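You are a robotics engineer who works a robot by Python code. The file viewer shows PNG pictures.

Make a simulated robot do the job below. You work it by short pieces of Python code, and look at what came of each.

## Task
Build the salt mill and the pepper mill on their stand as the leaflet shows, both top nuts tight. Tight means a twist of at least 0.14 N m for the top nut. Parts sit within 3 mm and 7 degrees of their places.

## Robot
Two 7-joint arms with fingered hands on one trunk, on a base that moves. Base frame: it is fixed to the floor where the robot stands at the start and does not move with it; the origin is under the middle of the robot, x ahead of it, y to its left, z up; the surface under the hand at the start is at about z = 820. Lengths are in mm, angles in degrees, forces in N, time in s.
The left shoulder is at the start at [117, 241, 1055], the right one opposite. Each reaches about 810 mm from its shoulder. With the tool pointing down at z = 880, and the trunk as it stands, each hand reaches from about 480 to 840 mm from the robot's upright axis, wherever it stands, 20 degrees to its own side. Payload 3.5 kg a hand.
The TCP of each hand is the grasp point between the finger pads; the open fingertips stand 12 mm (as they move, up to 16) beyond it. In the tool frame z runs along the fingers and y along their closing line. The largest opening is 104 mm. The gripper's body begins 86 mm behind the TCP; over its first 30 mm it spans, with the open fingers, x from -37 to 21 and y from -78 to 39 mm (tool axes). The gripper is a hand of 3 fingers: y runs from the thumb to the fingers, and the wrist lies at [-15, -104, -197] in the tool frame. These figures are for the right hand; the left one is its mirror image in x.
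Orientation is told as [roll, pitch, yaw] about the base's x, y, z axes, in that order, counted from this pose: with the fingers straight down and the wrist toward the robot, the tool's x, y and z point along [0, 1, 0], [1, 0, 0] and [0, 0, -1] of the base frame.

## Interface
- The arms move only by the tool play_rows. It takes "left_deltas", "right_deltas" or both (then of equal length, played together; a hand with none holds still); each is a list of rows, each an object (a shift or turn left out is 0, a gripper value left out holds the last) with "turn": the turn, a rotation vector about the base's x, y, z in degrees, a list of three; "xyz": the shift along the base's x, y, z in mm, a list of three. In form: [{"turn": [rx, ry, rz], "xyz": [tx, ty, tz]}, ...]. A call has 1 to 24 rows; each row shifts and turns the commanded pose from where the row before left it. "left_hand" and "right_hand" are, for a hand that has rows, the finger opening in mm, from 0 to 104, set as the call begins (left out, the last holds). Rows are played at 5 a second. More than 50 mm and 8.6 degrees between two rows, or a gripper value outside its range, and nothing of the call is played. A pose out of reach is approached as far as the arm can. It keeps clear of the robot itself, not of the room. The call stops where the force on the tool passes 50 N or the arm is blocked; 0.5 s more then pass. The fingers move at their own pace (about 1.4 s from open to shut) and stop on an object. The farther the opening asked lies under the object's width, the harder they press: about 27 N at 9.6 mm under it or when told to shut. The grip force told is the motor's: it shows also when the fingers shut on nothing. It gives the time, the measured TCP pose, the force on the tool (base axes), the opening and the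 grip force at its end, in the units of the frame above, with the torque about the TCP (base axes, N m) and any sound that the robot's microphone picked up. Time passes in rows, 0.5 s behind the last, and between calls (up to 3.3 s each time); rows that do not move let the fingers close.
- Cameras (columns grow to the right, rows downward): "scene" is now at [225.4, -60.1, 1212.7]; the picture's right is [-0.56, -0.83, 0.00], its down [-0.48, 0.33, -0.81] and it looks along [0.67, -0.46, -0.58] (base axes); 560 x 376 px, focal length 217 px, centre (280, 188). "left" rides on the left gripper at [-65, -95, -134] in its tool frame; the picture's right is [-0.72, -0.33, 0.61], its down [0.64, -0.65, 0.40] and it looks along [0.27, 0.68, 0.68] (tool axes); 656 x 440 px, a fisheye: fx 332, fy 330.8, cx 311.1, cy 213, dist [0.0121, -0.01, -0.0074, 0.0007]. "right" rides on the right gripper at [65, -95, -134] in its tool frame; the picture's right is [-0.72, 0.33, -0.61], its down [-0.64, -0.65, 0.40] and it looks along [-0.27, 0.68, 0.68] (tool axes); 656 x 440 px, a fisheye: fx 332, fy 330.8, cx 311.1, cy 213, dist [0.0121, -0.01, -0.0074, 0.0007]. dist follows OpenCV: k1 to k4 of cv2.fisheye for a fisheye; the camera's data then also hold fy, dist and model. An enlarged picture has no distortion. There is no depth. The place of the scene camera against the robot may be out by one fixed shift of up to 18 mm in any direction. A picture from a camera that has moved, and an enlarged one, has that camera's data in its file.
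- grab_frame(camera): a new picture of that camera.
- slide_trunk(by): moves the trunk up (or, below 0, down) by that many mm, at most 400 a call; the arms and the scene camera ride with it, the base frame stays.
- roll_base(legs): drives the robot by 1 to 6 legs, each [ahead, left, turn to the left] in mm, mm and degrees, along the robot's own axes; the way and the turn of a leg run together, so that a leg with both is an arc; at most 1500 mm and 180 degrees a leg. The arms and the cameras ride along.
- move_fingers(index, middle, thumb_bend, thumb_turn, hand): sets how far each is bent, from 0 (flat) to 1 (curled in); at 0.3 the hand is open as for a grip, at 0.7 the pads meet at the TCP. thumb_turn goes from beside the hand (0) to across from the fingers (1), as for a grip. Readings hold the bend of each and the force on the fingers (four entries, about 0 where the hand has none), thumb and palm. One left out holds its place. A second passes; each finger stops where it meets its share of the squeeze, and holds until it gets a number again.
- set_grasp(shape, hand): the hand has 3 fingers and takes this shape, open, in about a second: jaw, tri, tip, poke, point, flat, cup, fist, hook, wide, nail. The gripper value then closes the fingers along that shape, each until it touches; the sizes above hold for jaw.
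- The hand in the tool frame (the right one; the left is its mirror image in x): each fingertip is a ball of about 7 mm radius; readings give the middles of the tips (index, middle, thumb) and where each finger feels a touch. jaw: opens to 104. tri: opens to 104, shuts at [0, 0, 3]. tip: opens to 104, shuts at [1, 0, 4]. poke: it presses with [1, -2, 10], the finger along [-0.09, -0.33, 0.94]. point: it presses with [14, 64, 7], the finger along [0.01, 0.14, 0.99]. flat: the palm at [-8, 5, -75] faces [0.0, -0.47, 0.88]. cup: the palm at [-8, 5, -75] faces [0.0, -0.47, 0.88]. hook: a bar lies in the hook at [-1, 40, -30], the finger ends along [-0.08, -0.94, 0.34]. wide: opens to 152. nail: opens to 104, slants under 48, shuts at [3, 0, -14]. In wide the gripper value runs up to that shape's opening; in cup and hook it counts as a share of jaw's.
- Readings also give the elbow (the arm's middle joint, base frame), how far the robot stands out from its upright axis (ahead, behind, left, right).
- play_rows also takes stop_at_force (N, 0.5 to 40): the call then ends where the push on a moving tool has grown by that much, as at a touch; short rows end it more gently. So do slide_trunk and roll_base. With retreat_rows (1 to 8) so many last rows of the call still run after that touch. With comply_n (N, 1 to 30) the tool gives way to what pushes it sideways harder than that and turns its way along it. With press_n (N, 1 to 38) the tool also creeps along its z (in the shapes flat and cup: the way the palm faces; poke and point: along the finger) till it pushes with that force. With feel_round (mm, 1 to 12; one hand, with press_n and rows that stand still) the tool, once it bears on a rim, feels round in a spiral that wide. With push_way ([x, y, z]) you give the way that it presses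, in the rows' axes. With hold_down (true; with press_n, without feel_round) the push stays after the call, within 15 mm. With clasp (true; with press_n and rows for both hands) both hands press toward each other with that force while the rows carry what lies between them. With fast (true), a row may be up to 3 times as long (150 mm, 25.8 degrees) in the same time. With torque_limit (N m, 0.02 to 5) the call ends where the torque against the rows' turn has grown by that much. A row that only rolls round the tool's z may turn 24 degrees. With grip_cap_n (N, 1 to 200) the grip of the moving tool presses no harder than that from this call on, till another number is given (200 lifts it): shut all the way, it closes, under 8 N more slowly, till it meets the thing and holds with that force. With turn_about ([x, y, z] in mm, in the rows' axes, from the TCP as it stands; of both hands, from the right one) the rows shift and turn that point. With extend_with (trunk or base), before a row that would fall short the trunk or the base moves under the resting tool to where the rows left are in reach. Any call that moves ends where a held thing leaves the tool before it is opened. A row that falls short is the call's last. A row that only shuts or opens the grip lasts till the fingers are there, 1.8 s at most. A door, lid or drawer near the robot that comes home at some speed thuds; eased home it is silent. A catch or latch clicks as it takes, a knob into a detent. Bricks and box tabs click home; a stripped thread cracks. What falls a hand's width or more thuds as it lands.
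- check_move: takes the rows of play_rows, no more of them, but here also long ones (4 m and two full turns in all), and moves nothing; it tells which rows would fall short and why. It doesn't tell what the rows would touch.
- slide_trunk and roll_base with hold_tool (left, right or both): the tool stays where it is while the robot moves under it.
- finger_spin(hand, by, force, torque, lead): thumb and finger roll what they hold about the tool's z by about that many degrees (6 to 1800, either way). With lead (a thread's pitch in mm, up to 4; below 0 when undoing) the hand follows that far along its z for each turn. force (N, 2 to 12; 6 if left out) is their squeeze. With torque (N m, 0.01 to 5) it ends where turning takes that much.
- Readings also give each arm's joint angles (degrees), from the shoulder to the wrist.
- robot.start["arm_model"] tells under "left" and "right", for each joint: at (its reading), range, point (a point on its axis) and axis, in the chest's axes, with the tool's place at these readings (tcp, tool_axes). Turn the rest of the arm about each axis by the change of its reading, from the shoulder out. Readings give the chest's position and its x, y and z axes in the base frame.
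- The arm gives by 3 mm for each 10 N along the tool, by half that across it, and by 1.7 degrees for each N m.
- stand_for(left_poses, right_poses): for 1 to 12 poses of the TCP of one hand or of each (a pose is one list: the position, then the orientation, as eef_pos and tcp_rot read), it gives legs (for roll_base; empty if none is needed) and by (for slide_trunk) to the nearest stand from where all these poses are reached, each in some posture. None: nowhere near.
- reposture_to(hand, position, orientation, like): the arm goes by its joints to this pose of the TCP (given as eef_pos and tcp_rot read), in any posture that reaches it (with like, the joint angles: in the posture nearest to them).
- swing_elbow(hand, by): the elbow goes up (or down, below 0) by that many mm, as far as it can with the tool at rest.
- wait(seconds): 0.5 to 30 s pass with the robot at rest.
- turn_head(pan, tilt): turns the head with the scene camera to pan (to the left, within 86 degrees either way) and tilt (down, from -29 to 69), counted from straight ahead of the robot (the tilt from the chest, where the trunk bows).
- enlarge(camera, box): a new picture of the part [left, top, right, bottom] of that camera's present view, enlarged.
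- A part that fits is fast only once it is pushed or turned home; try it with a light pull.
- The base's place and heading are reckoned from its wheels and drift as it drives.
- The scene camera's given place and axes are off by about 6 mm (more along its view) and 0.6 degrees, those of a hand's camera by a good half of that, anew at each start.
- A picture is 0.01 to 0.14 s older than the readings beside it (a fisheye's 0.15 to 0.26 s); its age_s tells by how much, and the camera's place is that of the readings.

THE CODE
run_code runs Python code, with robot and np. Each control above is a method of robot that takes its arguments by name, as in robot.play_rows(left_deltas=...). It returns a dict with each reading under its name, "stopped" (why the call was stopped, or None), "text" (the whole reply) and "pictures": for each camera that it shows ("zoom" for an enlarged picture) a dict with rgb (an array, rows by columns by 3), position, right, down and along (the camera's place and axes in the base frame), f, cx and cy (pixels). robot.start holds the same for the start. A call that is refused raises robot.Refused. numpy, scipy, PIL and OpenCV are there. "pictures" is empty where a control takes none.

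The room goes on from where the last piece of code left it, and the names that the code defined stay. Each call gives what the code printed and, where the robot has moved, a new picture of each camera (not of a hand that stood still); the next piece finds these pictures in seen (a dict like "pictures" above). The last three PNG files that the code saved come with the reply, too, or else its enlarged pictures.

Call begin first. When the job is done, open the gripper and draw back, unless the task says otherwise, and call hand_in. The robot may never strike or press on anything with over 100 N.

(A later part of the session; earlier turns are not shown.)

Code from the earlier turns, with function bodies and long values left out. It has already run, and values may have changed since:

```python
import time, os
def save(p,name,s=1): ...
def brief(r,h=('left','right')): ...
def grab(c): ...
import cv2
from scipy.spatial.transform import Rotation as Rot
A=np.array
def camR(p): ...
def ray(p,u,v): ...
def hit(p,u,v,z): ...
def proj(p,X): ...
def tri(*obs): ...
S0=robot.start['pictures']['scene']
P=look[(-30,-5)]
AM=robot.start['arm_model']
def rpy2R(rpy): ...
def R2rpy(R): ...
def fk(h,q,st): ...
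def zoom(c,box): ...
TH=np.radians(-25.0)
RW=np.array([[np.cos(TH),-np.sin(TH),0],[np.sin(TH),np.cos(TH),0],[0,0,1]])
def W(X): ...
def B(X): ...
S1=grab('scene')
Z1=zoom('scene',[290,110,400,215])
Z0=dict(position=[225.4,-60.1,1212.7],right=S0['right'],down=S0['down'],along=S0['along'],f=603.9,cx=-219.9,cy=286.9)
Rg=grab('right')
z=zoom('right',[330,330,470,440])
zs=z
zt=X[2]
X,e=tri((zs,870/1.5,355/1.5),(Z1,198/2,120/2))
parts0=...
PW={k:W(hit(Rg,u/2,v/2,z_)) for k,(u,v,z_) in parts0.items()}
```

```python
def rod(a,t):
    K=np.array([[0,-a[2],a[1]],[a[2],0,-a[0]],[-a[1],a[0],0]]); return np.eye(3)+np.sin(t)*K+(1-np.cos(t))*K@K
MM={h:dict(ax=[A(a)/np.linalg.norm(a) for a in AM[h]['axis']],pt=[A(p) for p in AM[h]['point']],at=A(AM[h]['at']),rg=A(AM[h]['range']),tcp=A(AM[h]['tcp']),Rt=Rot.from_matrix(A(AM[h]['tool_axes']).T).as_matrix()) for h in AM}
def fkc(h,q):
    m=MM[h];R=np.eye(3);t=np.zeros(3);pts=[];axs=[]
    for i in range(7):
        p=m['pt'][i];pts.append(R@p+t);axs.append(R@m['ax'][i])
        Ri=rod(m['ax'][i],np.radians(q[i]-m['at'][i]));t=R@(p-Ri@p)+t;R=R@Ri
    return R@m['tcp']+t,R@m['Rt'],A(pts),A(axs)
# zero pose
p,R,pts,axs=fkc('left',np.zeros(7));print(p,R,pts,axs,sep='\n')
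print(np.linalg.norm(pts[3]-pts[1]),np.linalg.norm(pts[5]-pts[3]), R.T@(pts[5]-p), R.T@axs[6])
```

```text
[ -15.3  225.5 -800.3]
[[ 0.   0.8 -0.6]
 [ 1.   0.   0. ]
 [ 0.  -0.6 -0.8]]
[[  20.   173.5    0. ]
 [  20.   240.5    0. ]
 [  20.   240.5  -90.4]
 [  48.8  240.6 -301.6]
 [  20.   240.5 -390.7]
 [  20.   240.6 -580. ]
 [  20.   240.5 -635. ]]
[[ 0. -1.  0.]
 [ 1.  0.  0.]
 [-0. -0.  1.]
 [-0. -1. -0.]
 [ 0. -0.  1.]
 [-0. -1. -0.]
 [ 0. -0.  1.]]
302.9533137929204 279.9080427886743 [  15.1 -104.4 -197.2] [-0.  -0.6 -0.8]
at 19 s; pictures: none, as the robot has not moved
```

```python
import warnings; warnings.filterwarnings('ignore')
RT0=fkc('left',np.zeros(7))[1]; WT=A([15.1,-104.4,-197.2]); SH=A([20,240.5,0.]); E0=A([28.8,0,-301.6]); F0=A([-28.8,0,-278.4])
RG=MM['left']['rg']
q4s=np.radians(np.linspace(12,144,600)); 
def w4(q4): return E0+rod(A([0,-1.,0]),q4)@F0
d4=A([np.linalg.norm(w4(q)) for q in q4s])
PSI=np.radians(np.arange(0,360,6))
def ikall(pc,Rc):
    """pc,Rc in chest frame; returns q (n,7), elbow (n,3), wrist"""
    Wr=pc+Rc@WT; D=Wr-SH; d=np.linalg.norm(D)
    if d>d4[0] or d<d4[-1]: return np.zeros((0,7)),np.zeros((0,3)),Wr
    q4=np.interp(-d,-d4,q4s); w=w4(q4); n=D/d; wn=w/np.linalg.norm(w)
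    ax=np.cross(wn,n); Ra=Rot.from_rotvec(ax/np.linalg.norm(ax)*np.arccos(np.clip(wn@n,-1,1)))
    R123=Rot.from_rotvec(np.outer(PSI,n))*Ra
    el=SH+R123.apply(E0)
    e=R123.as_euler('YXZ',degrees=True); a=np.c_[-e[:,0],e[:,1],e[:,2]]
    b=np.c_[a[:,0]+180,180-a[:,1],a[:,2]+180]
    R567=(R123*Rot.from_rotvec([0,-q4,0])).inv()*Rot.from_matrix(Rc@RT0.T)
    e=R567.as_euler('ZYZ',degrees=True); c=np.c_[e[:,0],-e[:,1],e[:,2]]; dd=np.c_[c[:,0]+180,-c[:,1],c[:,2]+180]
    Q=[];E=[]
    for s in (a,b):
        for t in (c,dd):
            q=np.c_[s,np.full(len(PSI),np.degrees(q4)),t]; q=(q+180)%360-180
            ok=np.all((q>=RG[:,0])&(q<=RG[:,1]),1); Q.append(q[ok]);E.append(el[ok])
    return np.vstack(Q),np.vstack(E),Wr
def chest(u0,v0,hd,zc):
    pit=max(0,(1363-zc)*0.052); x=max(0,(1365-zc)*0.319)
    Rz=Rot.from_euler('z',hd,degrees=True).as_matrix()
    return A([u0,v0,0])+Rz@A([x,0,zc]),Rz@Rot.from_euler('y',pit,degrees=True).as_matrix()
LB=A([598,-366,820.]);LT=A([736,-361,1095.]);LL=np.linalg.norm(LT-LB);LD=(LT-LB)/LL
def dleaf(X):
    s=np.clip((X-LB)@LD,0,LL); P_=LB+s[...,None]*LD; P_[...,1]=np.clip(X[...,1],-790,-362); return np.linalg.norm(X-P_,axis=-1)
def score(st,p,yaw,full=False):
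    c,C=chest(*st); R=rpy2R([0,0,yaw])
    Q,E,Wr=ikall(C.T@(A(p,float)-c),C.T@R)
    if not len(Q): return -99 if not full else None
    E=E@C.T+c;Wr=C@Wr+c;S=C@SH+c
    ts=np.linspace(0,1,12)[None,:,None]
    pts=np.concatenate([S+(E[:,None]-S)*ts,E[:,None]+(Wr-E[:,None])*ts],1)
    cl=np.minimum(dleaf(pts).min(1)-55,pts[...,2].min(1)-55-930)
    cl=np.minimum(cl,1050-55-pts[...,0].max(1))
    cl=np.minimum(cl,dleaf((A(p)+R@A([-65,-95,-134.]))[None])[0]-30)
    jm=np.minimum(Q-RG[:,0],RG[:,1]-Q); jm[:,3]=np.minimum(Q[:,3]-20,144-Q[:,3]); jm=jm.min(1)
    s=np.minimum(cl/3,jm); i=s.argmax()
    if full: return s[i],cl[i],jm[i],Q[i],E[i]
    return s[i]
t0=time.time();res=[]
for hd in (-20,-40,-60,-80):
  for v0 in (-300,-225,-150,-75,0):
    for zc in (1060,1160,1260,1360):
        st_=(190,v0,hd,zc); best=(-99,0)
        for yaw in (-20,-40,-60,-80,-100):
            s=min(score(st_,(884,v,z_),yaw) for v in (-442,-555) for z_ in (850,1070))
            if s>best[0]: best=(s,yaw)
        res.append((round(best[0],1),st_,best[1]))
res.sort(reverse=True)
for x in res[:15]: print(x)
print(time.time()-t0)
```

```text
(np.float64(18.0), (190, -225, -60, 1060), -100)
(np.float64(16.8), (190, -300, -60, 1060), -100)
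(np.float64(16.0), (190, -150, -80, 1060), -100)
(np.float64(14.3), (190, -225, -80, 1060), -100)
(np.float64(14.3), (190, -300, -80, 1160), -100)
(np.float64(14.2), (190, -75, -80, 1060), -80)
(np.float64(13.8), (190, -150, -60, 1060), -80)
(np.float64(13.2), (190, -300, -40, 1060), -80)
(np.float64(12.3), (190, -300, -80, 1260), -100)
(np.float64(10.7), (190, -225, -80, 1160), -100)
(np.float64(9.9), (190, -300, -80, 1060), -100)
(np.float64(9.5), (190, -150, -80, 1160), -80)
(np.float64(9.2), (190, -300, -60, 1160), -80)
(np.float64(9.0), (190, -225, -60, 1160), -80)
(np.float64(8.6), (190, -225, -80, 1260), -80)
1.7120537757873535
at 19 s; pictures: none, as the robot has not moved
```

```python
for st3 in [(190,-150,-65),(190,-100,-70),(200,-170,-60)]:
    print('stance',st3)
    for v in (-442,-555):
        for z_ in (850,950,1070):
            print(' post',v,z_,[ (zc,[int(score(st3+(zc,),(884,v,z_),yaw)) for yaw in (-45,-60,-75,-90,-105)]) for zc in (1060,1160,1260)])
st3=(190,-150,-65)
yaws=list(range(-120,91,15)); print(yaws)
for k,v in PW.items():
    for zc in (1060,1200):
        print(k.ljust(6),zc,' '.join('%4d'%score(st3+(zc,),(v[0],v[1],835),yaw) for yaw in yaws))
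print(score(st3+(1060,),(884,-555,850),-85,True))
```

```text
stance (190, -150, -65)
 post -442 850 [(1060, [13, 19, 20, 20, 20]), (1160, [12, 19, 20, 20, 20]), (1260, [10, 17, 20, 17, -99])]
 post -442 950 [(1060, [2, 5, 10, 18, 23]), (1160, [2, 5, 10, 18, 23]), (1260, [2, 5, 10, 18, 19])]
 post -442 1070 [(1060, [23, 23, 23, 23, 23]), (1160, [28, 29, 31, 31, 23]), (1260, [28, 29, 31, 31, 23])]
 post -555 850 [(1060, [7, 11, 15, 17, 14]), (1160, [0, 4, 6, 3, -99]), (1260, [-14, -99, -99, -99, -99])]
 post -555 950 [(1060, [2, 5, 10, 14, 8]), (1160, [2, 5, 10, 16, -99]), (1260, [2, 5, 8, -99, -99])]
 post -555 1070 [(1060, [23, 23, 23, 12, -99]), (1160, [28, 29, 31, 15, -99]), (1260, [28, 29, 19, -99, -99])]
stance (190, -100, -70)
 post -442 850 [(1060, [13, 19, 20, 20, 20]), (1160, [13, 19, 20, 20, 20]), (1260, [10, 17, 20, 7, -99])]
 post -442 950 [(1060, [2, 5, 10, 18, 23]), (1160, [2, 5, 10, 18, 23]), (1260, [2, 5, 10, 18, 10])]
 post -442 1070 [(1060, [23, 23, 23, 23, 23]), (1160, [28, 29, 31, 31, 23]), (1260, [28, 29, 31, 31, 20])]
 post -555 850 [(1060, [6, 10, 14, 15, 8]), (1160, [-1, 2, 3, -99, -99]), (1260, [-99, -99, -99, -99, -99])]
 post -555 950 [(1060, [2, 5, 10, 11, -2]), (1160, [2, 5, 10, 10, -99]), (1260, [2, 5, -99, -99, -99])]
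 post -555 1070 [(1060, [23, 23, 17, -99, -99]), (1160, [28, 29, 20, -99, -99]), (1260, [24, 19, 0, -99, -99])]
stance (200, -170, -60)
 post -442 850 [(1060, [14, 19, 20, 20, 20]), (1160, [13, 19, 20, 20, 20]), (1260, [10, 17, 20, 20, -99])]
 post -442 950 [(1060, [2, 5, 10, 18, 23]), (1160, [2, 5, 10, 18, 23]), (1260, [2, 5, 10, 18, 22])]
 post -442 1070 [(1060, [23, 23, 23, 23, 23]), (1160, [28, 29, 31, 31, 23]), (1260, [28, 29, 31, 31, 23])]
 post -555 850 [(1060, [8, 13, 16, 18, 17]), (1160, [0, 5, 8, 6, -99]), (1260, [-12, -99, -99, -99, -99])]
 post -555 950 [(1060, [2, 5, 10, 16, 12]), (1160, [2, 5, 10, 17, 0]), (1260, [2, 5, 10, -99, -99])]
 post -555 1070 [(1060, [23, 23, 23, 17, -99]), (1160, [28, 29, 31, 19, -99]), (1260, [28, 29, 21, -99, -99])]
[-120, -105, -90, -75, -60, -45, -30, -15, 0, 15, 30, 45, 60, 75, 90]
coneW  1060   11    3    1    3    2    1    1    2    1    9    9    4    1    1    2
coneW  1200   15   15   13   15   15   15   15   15    1   15   12    9    7    8   10
spr1   1060   15   13    7    5    3    4    7   11   14   11    6    3    1    2    5
spr1   1200   15   15   15   15   15   15   15   15   15   15   11    9    9   11   14
spr2   1060   15   15   13   11   10   11   15   15   15   15   15   15   15   15   15
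spr2   1200   15   15   15   15   15   15   15   15   15   15   15   15   15   15   15
bush1  1060   15   15   15   14   15   15   15   15   15   12    8    6    6    8   12
bush1  1200   15   15   15   15   15   15   15   15   15   15   15   14   15   15   15
bush2  1060   15   15   15   15   15   15   15   15   15   15   15   15   15   15   15
bush2  1200   15   15   15   15   15   15   15   15   15   15   15   15   15   15   15
nut1   1060   15   15   15   15   15   15   15   15   15   15   15   15   15   15   15
nut1   1200   15   15   15   15   15   15   15   15   15   15   15   15   15   15   15
nut2   1060  -99  -99  -99  -99   15   15   15   15   15   15   15   15   15   15   15
nut2   1200  -99  -99  -99  -99   -5   15   15   15   15   15   15   15   15   15   15
burrW  1060  -99  -99  -99  -99  -99    1   15   15   15   15   15   15   15   15   15
burrW  1200  -99  -99  -99  -99  -99  -99   15   15   15   15   15   15   15   15   15
bodyD  1060   15   15   15   15   14   15   15   15   15   15   15   15   15   15   15
bodyD  1200   14   15   15   15   15   15   15   15   15   15   15   15   15   15   15
bodyL  1060  -99    0    9   15   15   15   15   15   15   15   15   15   15   15   15
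bodyL  1200  -99  -99    9   15   15   15   15   15   15   15   15   15   15   15   15
disc1  1060   15   15   15   15   15   15   14    7    1  -99  -99  -99  -99  -99  -99
disc1  1200   15   15   15   15   15   15   15   12    8    4    1    0    1    3    7
disc2  1060   15   15   15   15   15   15   15   15   10    6    3    3    5    9   14
disc2  1200   15   15   15   15   15   15   15   15   15   15   13   14   15   15   15
ring1  1060   15   15   12    7    2  -99  -99  -99  -99  -99  -99  -99  -99  -99  -99
ring1  1200   15   15   15   15   10    6    1  -99  -99  -99  -99  -99  -99    2    6
ring2  1060    4   12   15   15   15   15   15   15   15   15   15   15   15   15   15
ring2  1200    4   12   15   15   15   15   15   15   15   15   15   15   15   15   15
coneD  1060   15   11    7    2  -99  -99  -99  -99  -99  -99  -99  -99  -99  -99  -99
coneD  1200   15   15   15   12    7    3  -99  -99  -99  -99  -99    0    4    9   14
headD  1060   15   15   15   15   15   10    4  -99  -99  -99  -99  -99  -99    4   10
headD  1200   15   15   15   15   15   15   14   10    8    7    8   11   15   15   15
burrD  1060   15   15   15   15   15   15   15   15   13   11   12   15   15   15   15
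burrD  1200   15   15   15   15   15   15   15   15   15   15   15   15   15   15   15
sh1    1060    8    3  -99  -99  -99  -99  -99  -99  -99  -99  -99  -99  -99  -99    0
sh1    1200   15   15   12    7    2  -99  -99  -99  -99  -99    0    4    8   12    9
sh2    1060    7    2  -99  -99  -99  -99  -99  -99  -99  -99  -99  -99  -99   -1    0
sh2    1200   15   15   12    7    2  -99  -99  -99  -99    3    7    0   -8   -1    0
headL  1060   15   15   15   11    5    0  -99  -99  -99  -99    0    0   -8  -14   -8
headL  1200   15   15   15   15   15   15   13   12    4   -2    0    0   -8  -14   -8
(np.float64(17.12464394372057), np.float64(51.37393183116171), np.float64(43.27540732089315), array([ 98.2,  60.6, -78.6,  63.3,  97.2, -57.6, -21.3]), array([ 755.5, -204.4, 1037.5]))
at 19 s; pictures: none, as the robot has not moved
```

```python
r=robot.roll_base(legs=[[0,0,-87]]); print(r['text'])
r=robot.turn_head(pan=50,tilt=45)
```

```text
t: 22.7
left_eef_pos: [-9.6, -570.6, 1233.0]
left_tcp_rot: [0.1, -0.1, -86.7]
left_force: [0.0, -0.5, -0.3]
left_ft_torque: [0.01, -0.03, 0.03]
left_grip_width: 103.9
left_gripper_force: 0.0
left_shape: jaw
left_bend: [0.3, 0.3, 0.3, 0.97]
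left_finger forces: [0.1, 0.0, 0.0, 0.0, 0.1, 0.1]
left_fingertips: [[-6.4, 58.7, 2.9], [11.1, 59.3, 4.1], [-0.1, -58.7, 2.2]]
left_joint angles: [87.0, -13.1, -40.0, 65.1, 20.7, -107.6, 44.0]
left_elbow: [173.7, -328.7, 1262.4]
right_eef_pos: [-349.0, -521.2, 1127.7]
right_tcp_rot: [0.1, -0.1, -86.5]
right_force: [-0.1, 0.2, 0.4]
right_ft_torque: [-0.04, -0.02, 0.0]
right_grip_width: 103.6
right_gripper_force: 0.1
right_shape: jaw
right_bend: [0.3, 0.3, 0.3, 0.97]
right_finger forces: [0.0, 0.0, 0.0, 0.0, 0.0, 0.0]
right_fingertips: [[6.4, 58.5, 3.0], [-11.0, 59.0, 3.3], [0.1, -59.3, 1.7]]
right_joint angles: [-67.0, 104.8, 77.5, 109.2, 74.3, -63.1, 38.1]
right_elbow: [-515.3, -182.5, 1303.2]
trunk travel left (down, up): [-372.0, 382.0]
robot x, y, heading: [-2.3, 2.1, -86.6]
stands out: [645.0, 240.0, 304.0, 591.0]
chest position: [0.8, -27.2, 1279.4]
chest axes: [[0.0584, -0.9953, -0.0768], [0.9983, 0.0586, 0.0002], [0.0043, -0.0767, 0.997]]
head pan, tilt: [-50.0, 40.0]
at 25 s; pictures: scene, right, left
```

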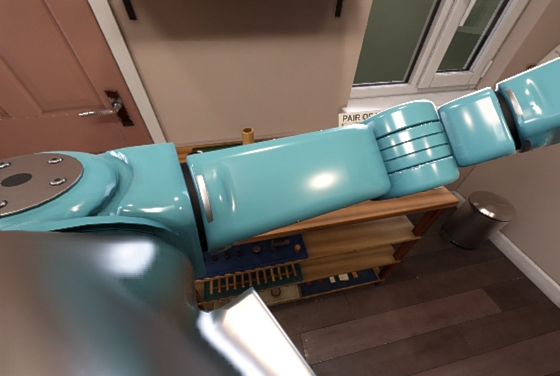

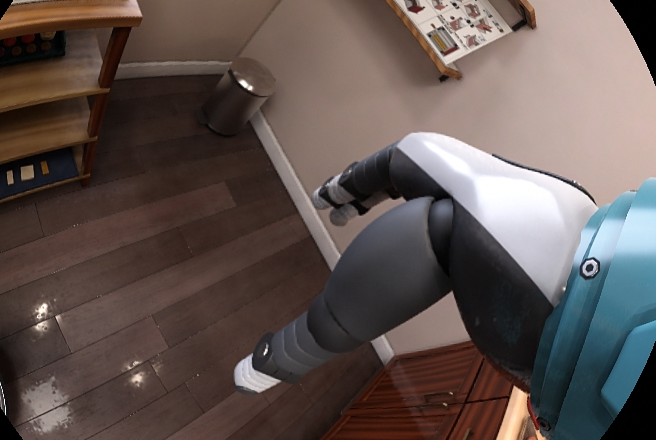

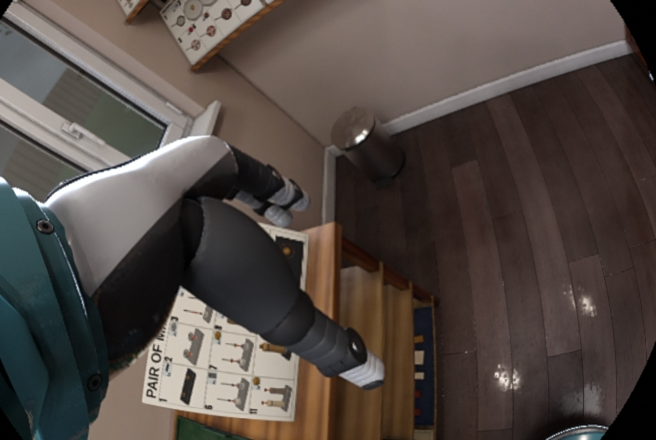

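```python
LAST={'st':r}
def keep(r):
    if 'left_eef_pos' in r: LAST['st']=r
    return r
def now():
    return keep(robot.wait(seconds=0.5))
def pose(h='left',r=None):
    r=r or LAST['st']; return W(r[h+'_eef_pos']),RW.T@rpy2R(r[h+'_tcp_rot'])
def RotW(yaw,roll=0,pitch=0): return rpy2R([roll,pitch,yaw])
def brief(r,h=('left',)):
    print('t',r['t'],'stopped',r['stopped'])
    for a in h:
        p,R=pose(a,r)
        print(a,'W',p,R2rpy(R),'F',W(r[a+'_force']),'T',r[a+'_ft_torque'],'w',r[a+'_grip_width'],'gf',r[a+'_gripper_force'],'elb',W(r[a+'_elbow']),'q',r[a+'_joint angles'])
    for line in r['text'].split('\n'):
        k=line.split(':')[0]
        if k.startswith('left_') or k.startswith('right_') or k in ('t','trunk travel left (down, up)','robot x, y, heading','stands out','chest position','chest axes','head pan, tilt') or 'joints allow a turn' in k: continue
        print('  >',line)
def mkrows(dp,rv=(0,0,0),step=30,astep=6,n=None):
    dp=A(dp,float);rv=A(rv,float)
    n=n or int(max(1,np.ceil(np.linalg.norm(dp)/step),np.ceil(np.linalg.norm(rv)/astep)))
    return [{'xyz':[float(x) for x in B(dp/n)],'turn':[float(x) for x in B(rv/n)]} for _ in range(n)]
def rowsto(p,R=None,h='left',**k):
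    p0,R_=pose(h); rv=np.zeros(3) if R is None else Rot.from_matrix(R@R_.T).as_rotvec(degrees=True)
    return mkrows(A(p,float)-p0,rv,**k)
def play(rows,h='left',**k):
    for i in range(0,len(rows),24):
        r=keep(robot.play_rows(**{h+'_deltas':rows[i:i+24]},**k))
        if r['stopped'] or 'out of reach' in r['text']: print('!!',r['stopped'],[l for l in r['text'].split('\n') if 'out of reach' in l]); break
    return r
r=now()
q=[0,25,-10,85,0,-40,0]
for q in ([0,20,0,80,0,-20,0],[10,20,20,75,90,30,-90],[10,20,20,75,-90,30,90],[10,20,20,75,-90,-30,90],[10,20,-20,75,0,-20,0]):
    p,R,pts=fk('right',q,r); Rh=Rot.from_euler('z',-86.6,degrees=True).as_matrix()
    print(q,p@Rh,R2rpy(Rh.T@R))
```

```text
[0, 20, 0, 80, 0, -20, 0] [ 479.2 -404.3  750.2] [-20.9 -17.2   8.1]
[10, 20, 20, 75, 90, 30, -90] [ 492.6 -645.2  948.7] [-28.7 -56.  -29.6]
[10, 20, 20, 75, -90, 30, 90] [ 560.6 -444.5  886.1] [-17.6 -41.1  19.8]
[10, 20, 20, 75, -90, -30, 90] [ 492.6 -645.2  948.7] [-28.7 -56.  -29.6]
[10, 20, -20, 75, 0, -20, 0] [ 520.  -273.3  740.6] [-21.5 -15.4  25.3]
at 25 s; pictures: scene
```

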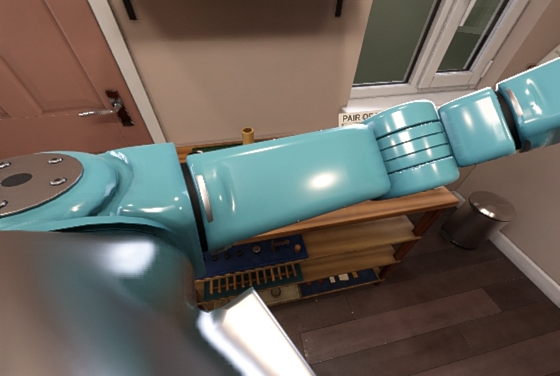

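```python
tgt=W(Rh@A([400,-300,850.]))
rows=rowsto(tgt,RotW(-61.6+95),'right'); print(len(rows),tgt)
c=robot.check_move(right_deltas=rows); print(c['text'])
if 'every row' in c['text']:
    r=play(rows,'right'); brief(r,('right',))
```

```text
16 [ -73.6 -494.5  850. ]
right hand would fall short: row 13, 14, 15, 16 (row 13: joint 1, 5 at its end (1 is at the shoulder); short by 7.0 mm and 2.0 degrees; another posture of the arm reaches the last pose; with extend_with the robot looks for a place from which the rows are in reach)
right fingertips at the last pose, as now bent (base frame): [[-220.0, -402.0, 848.0], [-216.0, -418.0, 847.0], [-335.0, -425.0, 849.0]]
at 25 s; pictures: scene
```

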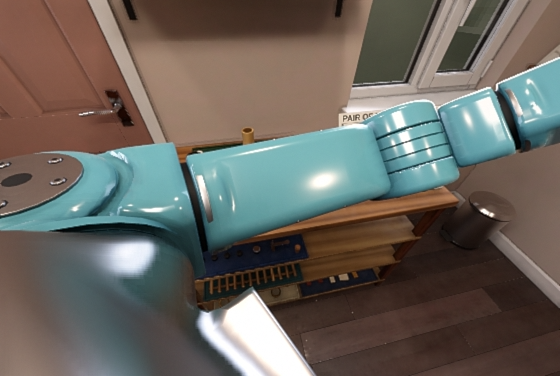

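```python
def repost(p,R,h='left',like=None):
    k=dict(hand=h,position=[float(x) for x in B(p)],orientation=[float(x) for x in R2rpy(RW@R)])
    if like is not None: k['like']=[float(x) for x in like]
    return keep(robot.reposture_to(**k))
tgt=W(Rh@A([400,-200,830.]))
r=repost(tgt,RotW(-61.6+80),'right',like=[0,30,20,90,0,-40,0]); brief(r,('right',)); print(r['stands out'])
```

```text
t 28.7 stopped None
right W [  14.8 -446.6  830.2] [ 0.1 -0.1 18.3] F [-0.2  0.1 -0.2] T [0.0, -0.02, 0.03] w 103.6 gf 0.1 elb [-278.4 -297.1 1021.7] q [16.4, 30.5, -19.9, 95.3, 65.0, -77.6, -61.9]
[645.0, 240.0, 303.0, 458.0]
at 29 s; pictures: scene, right
```

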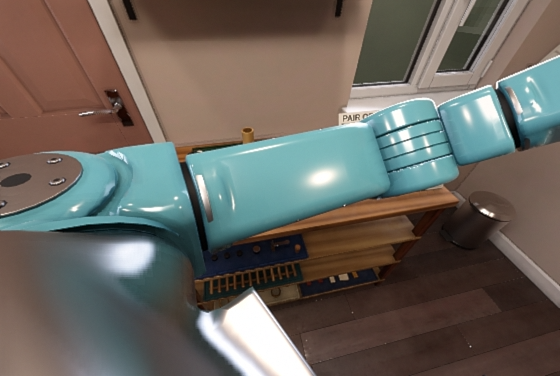

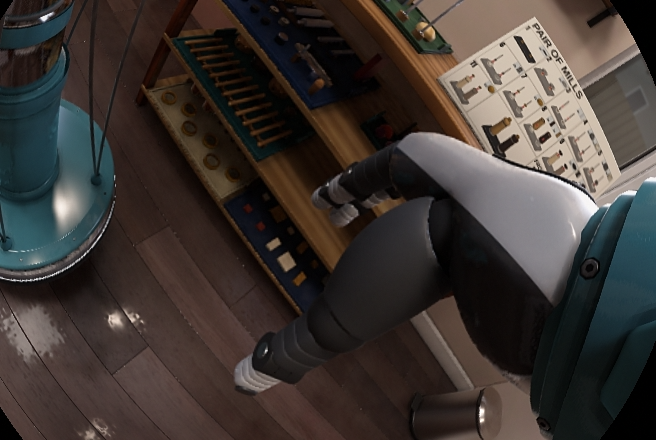

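```python
r=keep(robot.roll_base(legs=[[236,95,0]],stop_at_force=15)); brief(r,('left','right')); print(W(r['robot x, y, heading'][:2]+[0]),r['robot x, y, heading'],W(r['chest position']))
```

```text
t 34.5 stopped None
left W [ 430.4 -686.8 1233.1] [  0.   -0.1 -61.7] F [-0.5 -0.   0.6] T [0.01, 0.03, 0.01] w 103.9 gf 0.0 elb [ 495.5 -388.9 1260.4] q [87.3, -12.8, -40.6, 65.1, 21.5, -107.5, 44.5]
right W [ 213.2 -611.8  830.7] [ 0.1 -0.1 18.2] F [ 0.5  0.4 -0.5] T [0.01, -0.02, 0.0] w 103.6 gf 0.0 elb [ -79.5 -459.2 1023.2] q [16.3, 30.6, -19.9, 95.3, 65.1, -77.5, -61.8]
[ 196.8 -164.8    0. ] [108.7, -232.5, -86.6] [ 212.4 -188.7 1277.1]
at 35 s; pictures: scene, right, left
```

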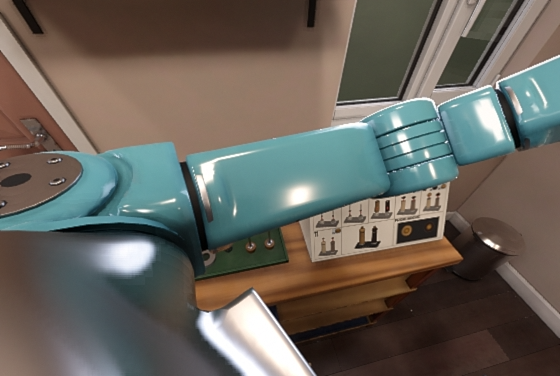

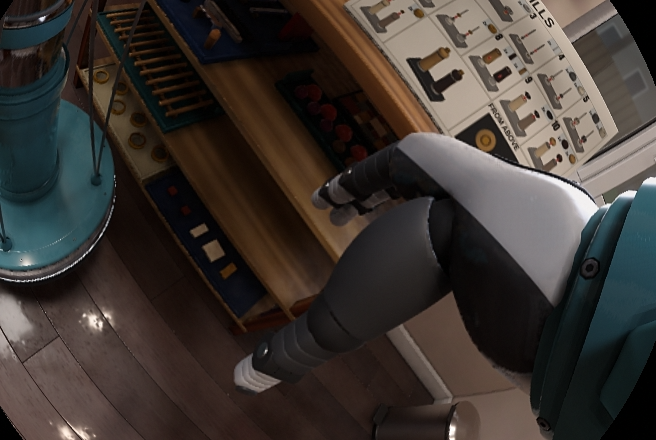

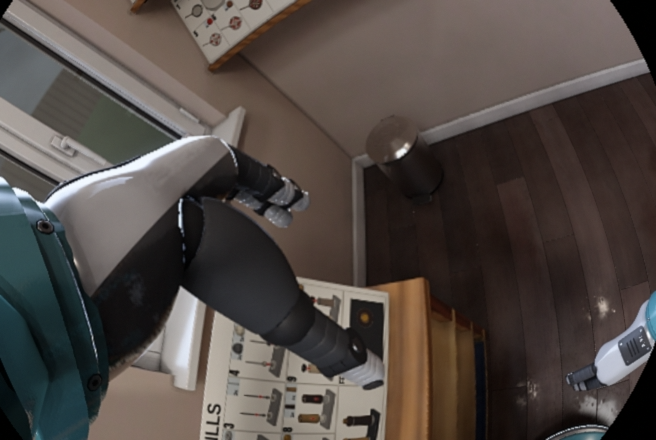

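```python
rows=rowsto((620,-330,1200),RotW(-62))+mkrows((120,100,-80))
c=robot.check_move(left_deltas=rows); print(c['text'])
if 'every row' in c['text']:
    r=play(rows); brief(r)
r=keep(robot.turn_head(pan=55,tilt=35))
```

```text
every row is in reach
left fingertips at the last pose, as now bent (base frame): [[570.0, -578.0, 1117.0], [587.0, -578.0, 1116.0], [570.0, -461.0, 1118.0]]
t 39.1 stopped None
left W [ 740.4 -229.7 1119.7] [ -0.2   0.1 -61.8] F [-0.  -0.4 -0.2] T [-0.01, -0.01, 0.0] w 103.6 gf 0.0 elb [ 628.4  134.7 1299.3] q [86.7, 117.0, -75.2, 134.6, 85.4, -58.2, 21.5]
at 40 s; pictures: scene, left
```

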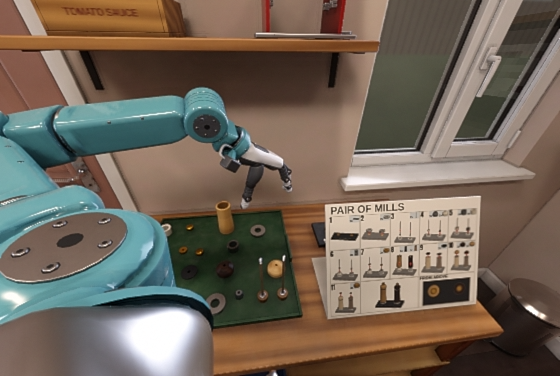

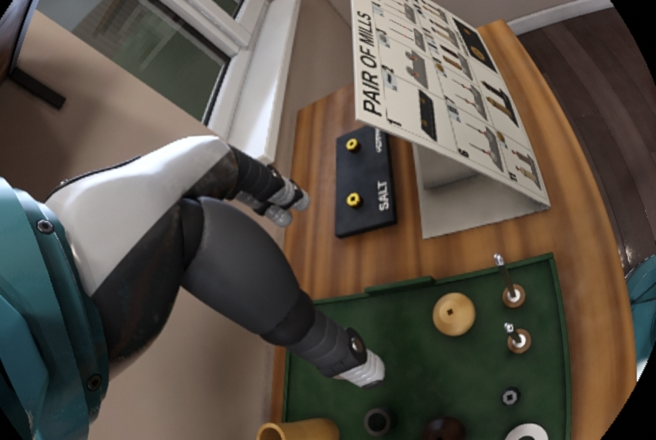

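```python
def toW(p):
    q=dict(p)
    for k in ('position','right','down','along'): q[k]=W(p[k])
    return q
Sc=toW(grab('scene')); Lc=toW(grab('left'))
save(Sc,'a.png',2); save(Lc,'b.png',2)
zz=toW(zoom('left',[320,110,420,250])); save(zz,'c.png',1.5); print(zz['f'],zz['rgb'].shape)
```

```text
1458.1 (656, 656, 3)
at 40 s; pictures: a.png, b.png, c.png
```

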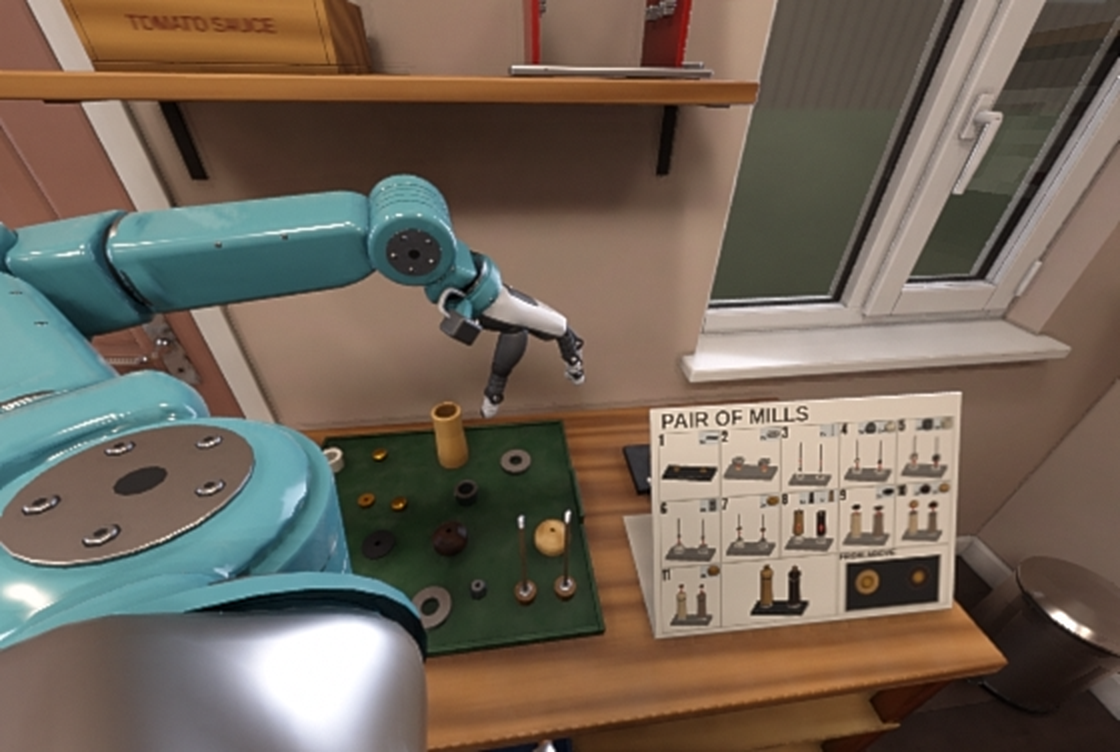

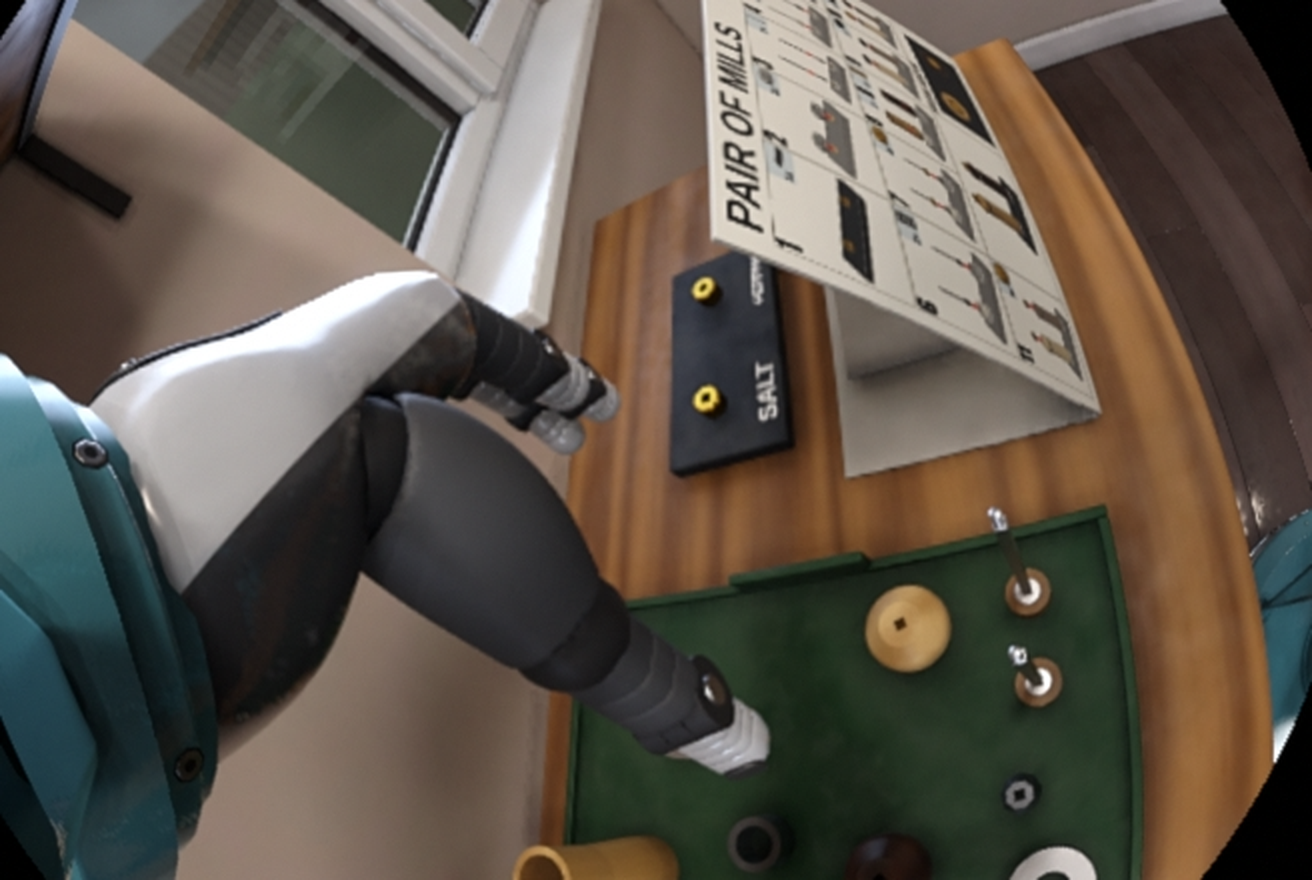

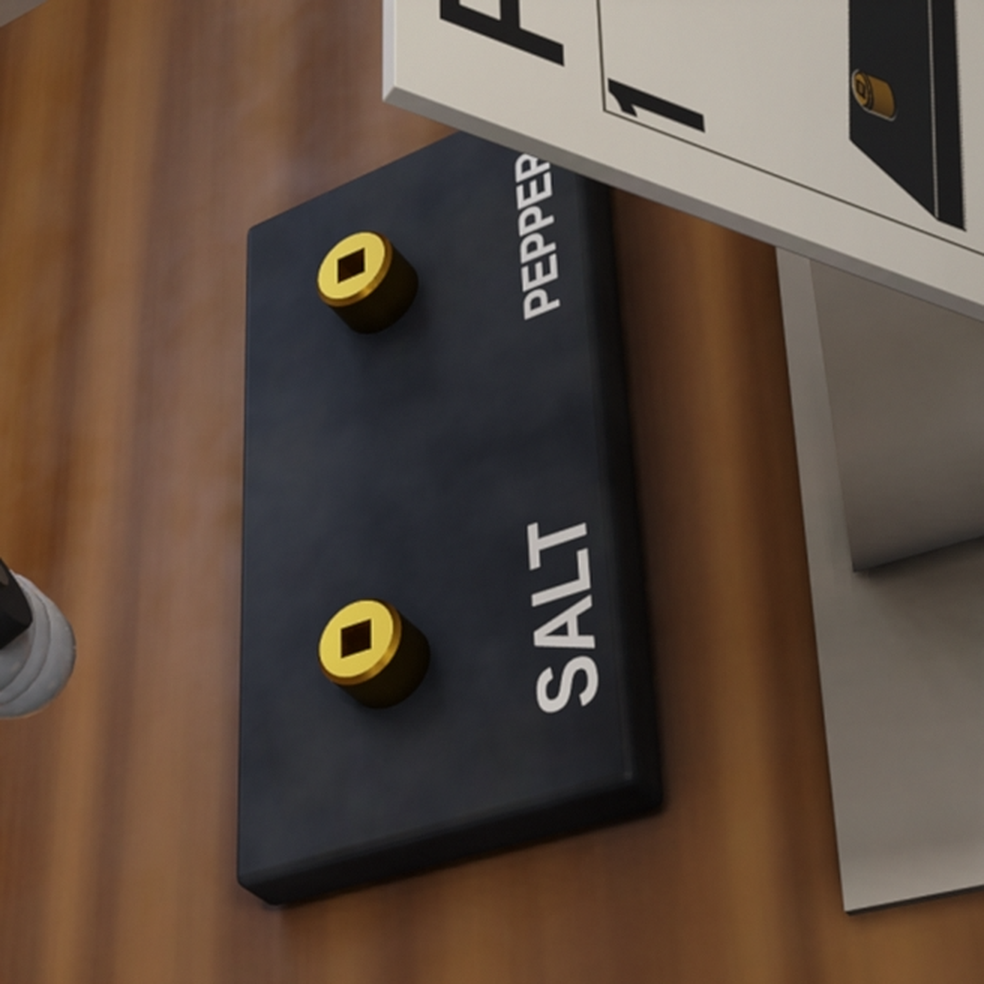

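```python
for n,a,b in [('leafTL',(650,408),(712,238)),('leafBL',(655,638),(1100,412)),('lback',(623,516),(846,477)),('sill',(690,372),(535,322)),('trayFR',(604,632),(1104,508)),('sh1',(521,517),(1017,652)),('sh2',(568,512),(995,512)),('sh1b',(525,588),(1039,682)),('sh2b',(565,582),(1028,591)),('headL',(553,528),(900,624)),('tFR',(1006,660),(1005,40))]:
    print(n,*tri((Sc,a[0]/2,a[1]/2),(Lc,b[0]/2,b[1]/2)))
print('shelf',*tri((Sc,757/2,84/2),(toW(P),408,163)))
print('shelf',*tri((Sc,757/2,100/2),(toW(S1),313,12)))
print(Sc['position'],Lc['position'])
```

```text
leafTL [ 741.3 -379.6 1081.2] [3.2, 3.2]
leafBL [ 587.1 -376.2  811. ] [0.3, 0.3]
lback [ 781.8 -377.7  814.2] [0.2, 0.2]
sill [1051.3 -578.9  907.6] [5.0, 5.0]
trayFR [ 601.6 -309.2  812.9] [0.4, 0.4]
sh1 [ 658.9 -207.6  999.4] [0.6, 0.6]
sh2 [ 660.6 -264.2  997.4] [1.2, 1.2]
sh1b [ 660.  -206.   840.3] [0.4, 0.4]
sh2b [ 660.7 -262.   842.5] [0.6, 0.6]
headL [ 739.9 -253.1  858.7] [0.5, 0.5]
tFR [ 511.6 -832.5  796.2] [2.3, 2.3]
shelf [ 984.1 -527.6 1442.8] [30.9, 30.9]
shelf [1058.5 -597.  1406.3] [4.4, 4.4]
[ 327.1 -217.  1436.2] [ 637.8 -175.6 1255.4]
at 40 s; pictures: none, as the robot has not moved
```

```python
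def zoomat(X,half=50,c='left',p=None):
    p=p or CUR[c]; u,v=proj(p,X)
    H,Wd=p['rgb'].shape[:2]
    if not(8<u<Wd-8 and 8<v<H-8): return None
    hh=min(half,u,Wd-u,v,H-v)
    q=toW(zoom(c,[u-hh,v-hh,u+hh,v+hh])); return q
CUR={}
def snap(c='left'):
    r=robot.grab_frame(camera=c); CUR[c]=toW(r['pictures'][c]); return CUR[c]
r0=robot.grab_frame(camera='left'); print(r0.keys(), r0['text'])
zt=853
LM=dict(salt=hit(zz,356/1.5,638/1.5,zt),pep=hit(zz,351/1.5,266/1.5,zt),SALT=hit(zz,565/1.5,620/1.5,835),PEPPER=hit(zz,540/1.5,260/1.5,835),headL=A([739.9,-253.1,858.7]),coneD=hit(Lc,510,397,838))
print(LM)
VIEWS=[]
def view():
    r=now(); p=snap(); pt,Rt=pose()
    v=dict(p=pt,R=Rt,full=p,z={})
    for k,X in LM.items():
        q=zoomat(X)
        if q is not None: v['z'][k]=q
    VIEWS.append(v); return v
v=view()
print(v['R'].T@(v['full']['position']-v['p']), v['R'].T@camR(v['full'])*1000)
def go(p,R=None,h='left',**k):
    kk={a:k.pop(a) for a in ('step','astep','n') if a in k}
    rows=rowsto(p,R,h,**kk)
    if len(rows)<=24:
        c=robot.check_move(**{h+'_deltas':rows})
        if 'every row' not in c['text']: raise RuntimeError(c['text'])
    return play(rows,h,**k)
for p_,R_ in [((820,-250,1080),RotW(-62)),((880,-290,1050),RotW(-85)),((900,-250,1060),RotW(-110))]:
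    r=go(p_,R_); brief(r); v=view(); print(v['z'].keys())
def montage(ims,n=3,s=330):
    ims=[cv2.resize(i['rgb'] if isinstance(i,dict) else i,(s,s),interpolation=cv2.INTER_AREA) for i in ims]
    while len(ims)%n: ims.append(np.zeros_like(ims[0]))
    return np.vstack([np.hstack(ims[i:i+n]) for i in range(0,len(ims),n)])
save(montage(list(v['z'].values())),'a.png')
```

```text
dict_keys(['stopped', 'text', 'taken', 'pictures']) taken
{'salt': array([ 881., -458.,  853.]), 'pep': array([ 881.4, -577.3,  853. ]), 'SALT': array([ 833.3, -456.7,  835. ]), 'PEPPER': array([ 833.9, -569.2,  835. ]), 'headL': array([ 739.9, -253.1,  858.7]), 'coneD': array([ 674.8, -141.5,  838. ])}
[ -64.8  -96.6 -135.2] [[-718.4  642.3  267.2]
 [-327.1 -650.8  685.2]
 [ 614.   404.8  677.6]]
t 41.8 stopped None
left W [ 819.5 -249.7 1080.5] [  0.    0.1 -62.4] F [-0.2  0.1  0.2] T [-0.03, -0.02, -0.01] w 103.6 gf 0.1 elb [ 664.1  103.1 1291.8] q [82.9, 107.5, -80.9, 116.3, 85.6, -50.2, 10.9]
dict_keys(['salt', 'pep', 'SALT', 'PEPPER', 'headL', 'coneD'])
t 43.6 stopped None
left W [ 879.5 -288.9 1049.7] [ -0.5   0.1 -85.2] F [ 0.5  0.3 -0.2] T [-0.05, 0.01, 0.03] w 103.6 gf 0.1 elb [ 709.9   28.4 1272.7] q [82.7, 90.8, -83.8, 85.5, 112.0, -53.3, -36.6]
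dict_keys(['salt', 'pep', 'SALT', 'PEPPER', 'headL'])
t 45.5 stopped None
left W [ 898.8 -251.1 1058.9] [   0.3   -0.4 -110.1] F [ 0.4  0.2 -0.5] T [0.0, -0.05, 0.01] w 103.6 gf 0.1 elb [ 718.3    2.3 1268.5] q [82.7, 85.4, -81.0, 64.7, 126.2, -75.1, -75.2]
dict_keys(['salt', 'pep', 'SALT', 'PEPPER', 'headL', 'coneD'])
at 46 s; pictures: scene, left, a.png
```

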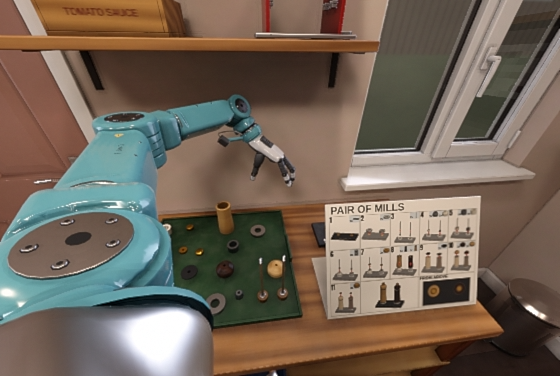

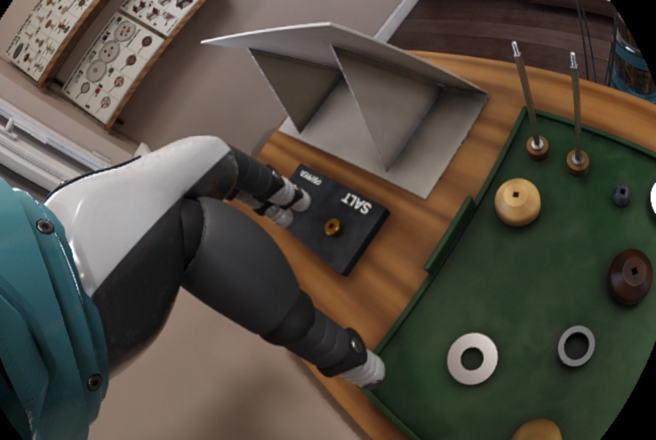

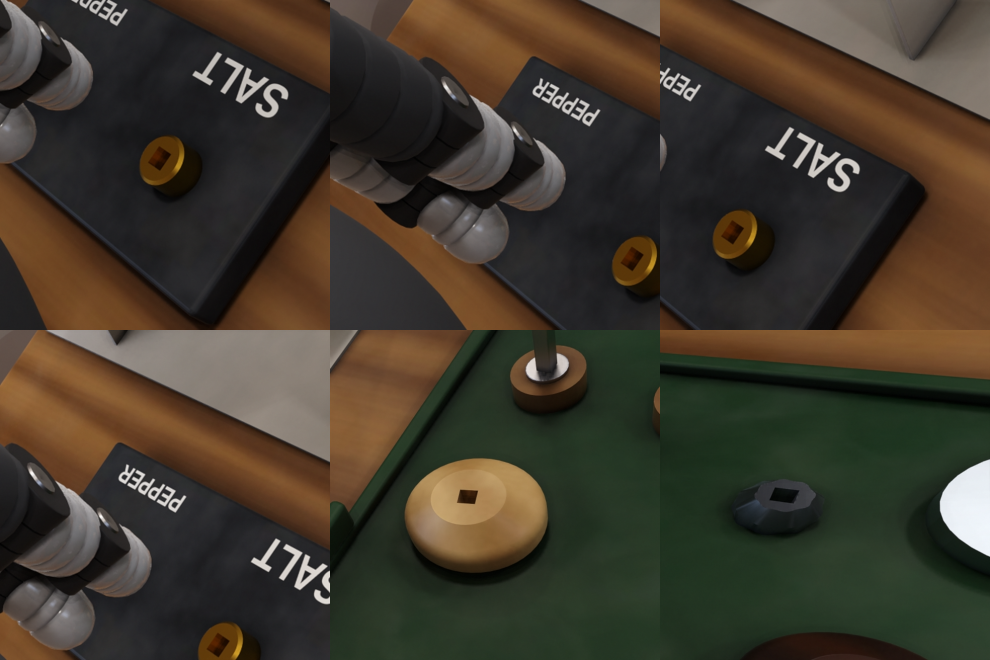

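```python
for v in VIEWS: print(v['R'].T@(v['full']['position']-v['p']), Rot.from_matrix((VIEWS[0]['R'].T@camR(VIEWS[0]['full'])).T@v['R'].T@camR(v['full'])).as_rotvec(degrees=True)*100)
q=VIEWS[-1]['z']['coneD'];print({a:b for a,b in q.items() if a!='rgb'}); print({a:b for a,b in VIEWS[-1]['full'].items() if a!='rgb'})
r=go((880,-280,1040),RotW(-80))
r=keep(robot.slide_trunk(by=-150,hold_tool='left')); brief(r); print(W(r['chest position']))
for p_,R_ in [((885,-330,960),RotW(-80)),((880,-380,930),RotW(-60)),((880,-300,1000),RotW(-30))]:
    r=go(p_,R_); brief(r); v=view(); print(v['z'].keys())
save(montage(list(v['z'].values())),'a.png')
```

```text
[ -64.8  -96.6 -135.2] [-0.  0.  0.]
[ -65.9  -95.1 -133.5] [-13.3   3.   -6. ]
[ -65.4  -94.3 -134.5] [-5.9 11.8 -7.7]
[ -63.3  -94.7 -134.6] [-14.  -10.7 -14. ]
{'position': array([ 871.4, -139.8, 1192.7]), 'right': array([-0.6,  0.5, -0.6]), 'down': array([ 0.8,  0.4, -0.4]), 'along': array([ 0. , -0.7, -0.7]), 'f': 1057.1, 'cx': -1204.0, 'cy': 428.9, 'age_s': 0.246}
{'position': array([ 871.4, -139.8, 1192.7]), 'right': array([-0.6,  0.5, -0.6]), 'down': array([ 0.8,  0.4, -0.4]), 'along': array([ 0. , -0.7, -0.7]), 'f': 332.0, 'cx': 311.1, 'cy': 213.0, 'fy': 330.8, 'dist': array([ 0., -0., -0.,  0.]), 'model': 'fisheye', 'age_s': 0.246}
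t 50.5 stopped None
left W [ 880.7 -279.2 1042.2] [  0.1   0.2 -80.2] F [ 0.1 -0.4 -0.1] T [0.01, 0.01, 0.01] w 103.6 gf 0.1 elb [ 712.1   27.7 1137.4] q [99.0, 97.8, -66.0, 92.6, 105.4, -77.5, -22.2]
[ 232.7 -226.2 1128. ]
t 51.8 stopped None
left W [ 886.  -330.2  958.9] [ -0.2   0.  -79.6] F [ 0.4 -0.1  0.2] T [0.01, -0.02, -0.03] w 103.6 gf 0.0 elb [ 724.7    6.3 1131.5] q [90.8, 93.4, -74.3, 93.0, 103.7, -60.1, -21.1]
dict_keys(['salt', 'pep', 'SALT', 'PEPPER', 'headL'])
t 53.5 stopped None
left W [ 878.6 -380.9  931. ] [ -0.3   0.2 -60.2] F [ 0.3 -0.2 -0.2] T [-0.02, 0.0, -0.02] w 103.6 gf 0.0 elb [ 737.7  -23.3 1122.9] q [87.6, 87.6, -75.0, 99.8, 80.2, -55.5, 16.3]
dict_keys(['salt', 'pep', 'SALT', 'PEPPER'])
t 55.7 stopped None
left W [ 879.8 -299.2  998.4] [ -0.1  -0.4 -29.8] F [-0.2 -0.3 -0.5] T [0.01, -0.01, 0.0] w 103.6 gf 0.1 elb [ 710.7   27.3 1139.2] q [91.3, 98.6, -67.2, 113.8, 69.1, -75.7, 49.0]
dict_keys(['salt', 'pep', 'SALT', 'PEPPER'])
at 56 s; pictures: scene, right, left, a.png
```

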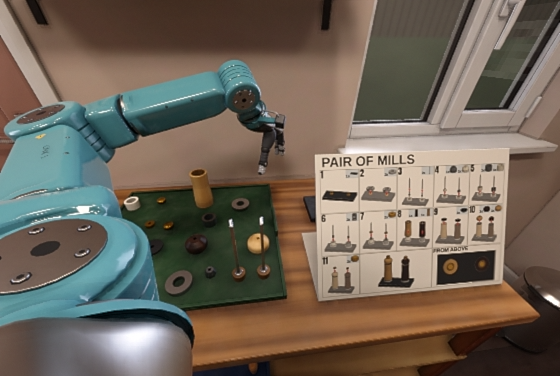

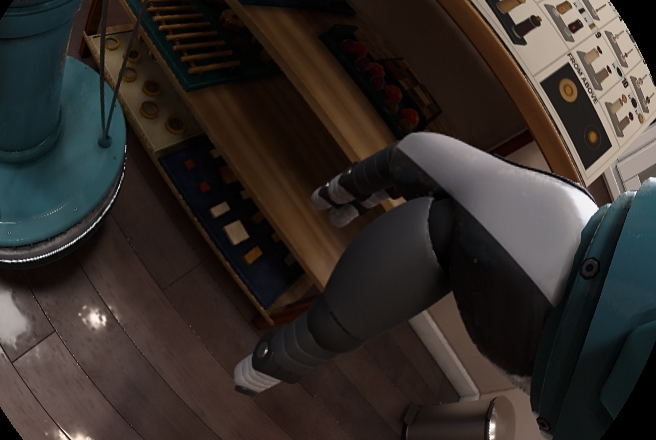

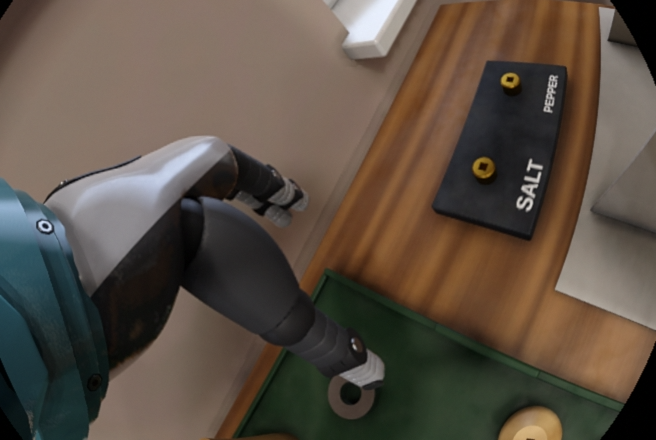

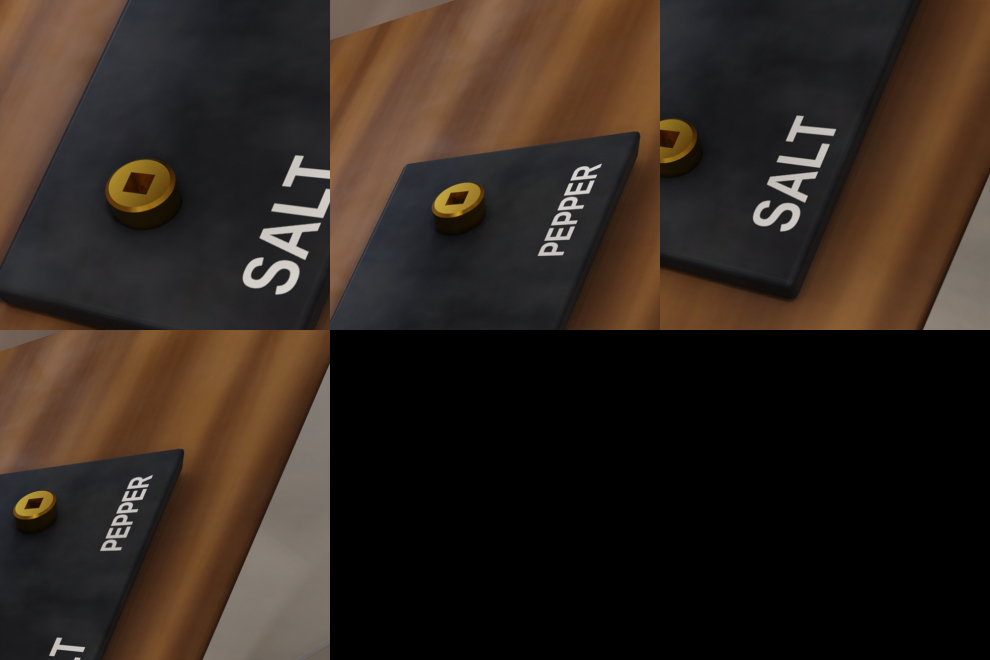

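```python
from scipy import ndimage as ndi
def ortho(p,c,half,res,Rp=np.eye(3)):
    """rectified patch on the plane through c; image right = -v (Rp col1 neg), up = +u"""
    n=int(round(2*half/res)); g=(np.arange(n)-(n-1)/2)*res
    a,b=np.meshgrid(g,g)  # a: col, b: row
    X=A(c,float)+np.outer(-b.ravel(),Rp[:,0])+np.outer(-a.ravel(),Rp[:,1])
    uv=proj(p,X).astype(np.float32)-PIXOFF
    return cv2.remap(p['rgb'],uv[:,0].reshape(n,n),uv[:,1].reshape(n,n),cv2.INTER_CUBIC)
PIXOFF=np.float32(0.5)
def sample(p,X,sig=0.8):
    key='_s%g'%sig
    if key not in p: p[key]=cv2.GaussianBlur(np.sqrt(p['rgb'].astype(np.float32)/255),(0,0),sig)
    sh=X.shape[:-1]; uv=np.atleast_2d(proj(p,X.reshape(-1,3)))-PIXOFF
    out=np.stack([ndi.map_coordinates(p[key][...,i],[uv[:,1],uv[:,0]],order=1,mode='nearest') for i in range(3)],-1)
    return out.reshape(sh+(3,))
ims=[]
for v in VIEWS:
    ims.append(ortho(v['z']['salt'],(881,-458,845),16,0.1))
for v in VIEWS:
    ims.append(ortho(v['z']['SALT'],(833,-457,828),32,0.2))
save(montage(ims,5,260),'a.png')
```

```text
at 56 s; pictures: a.png
```

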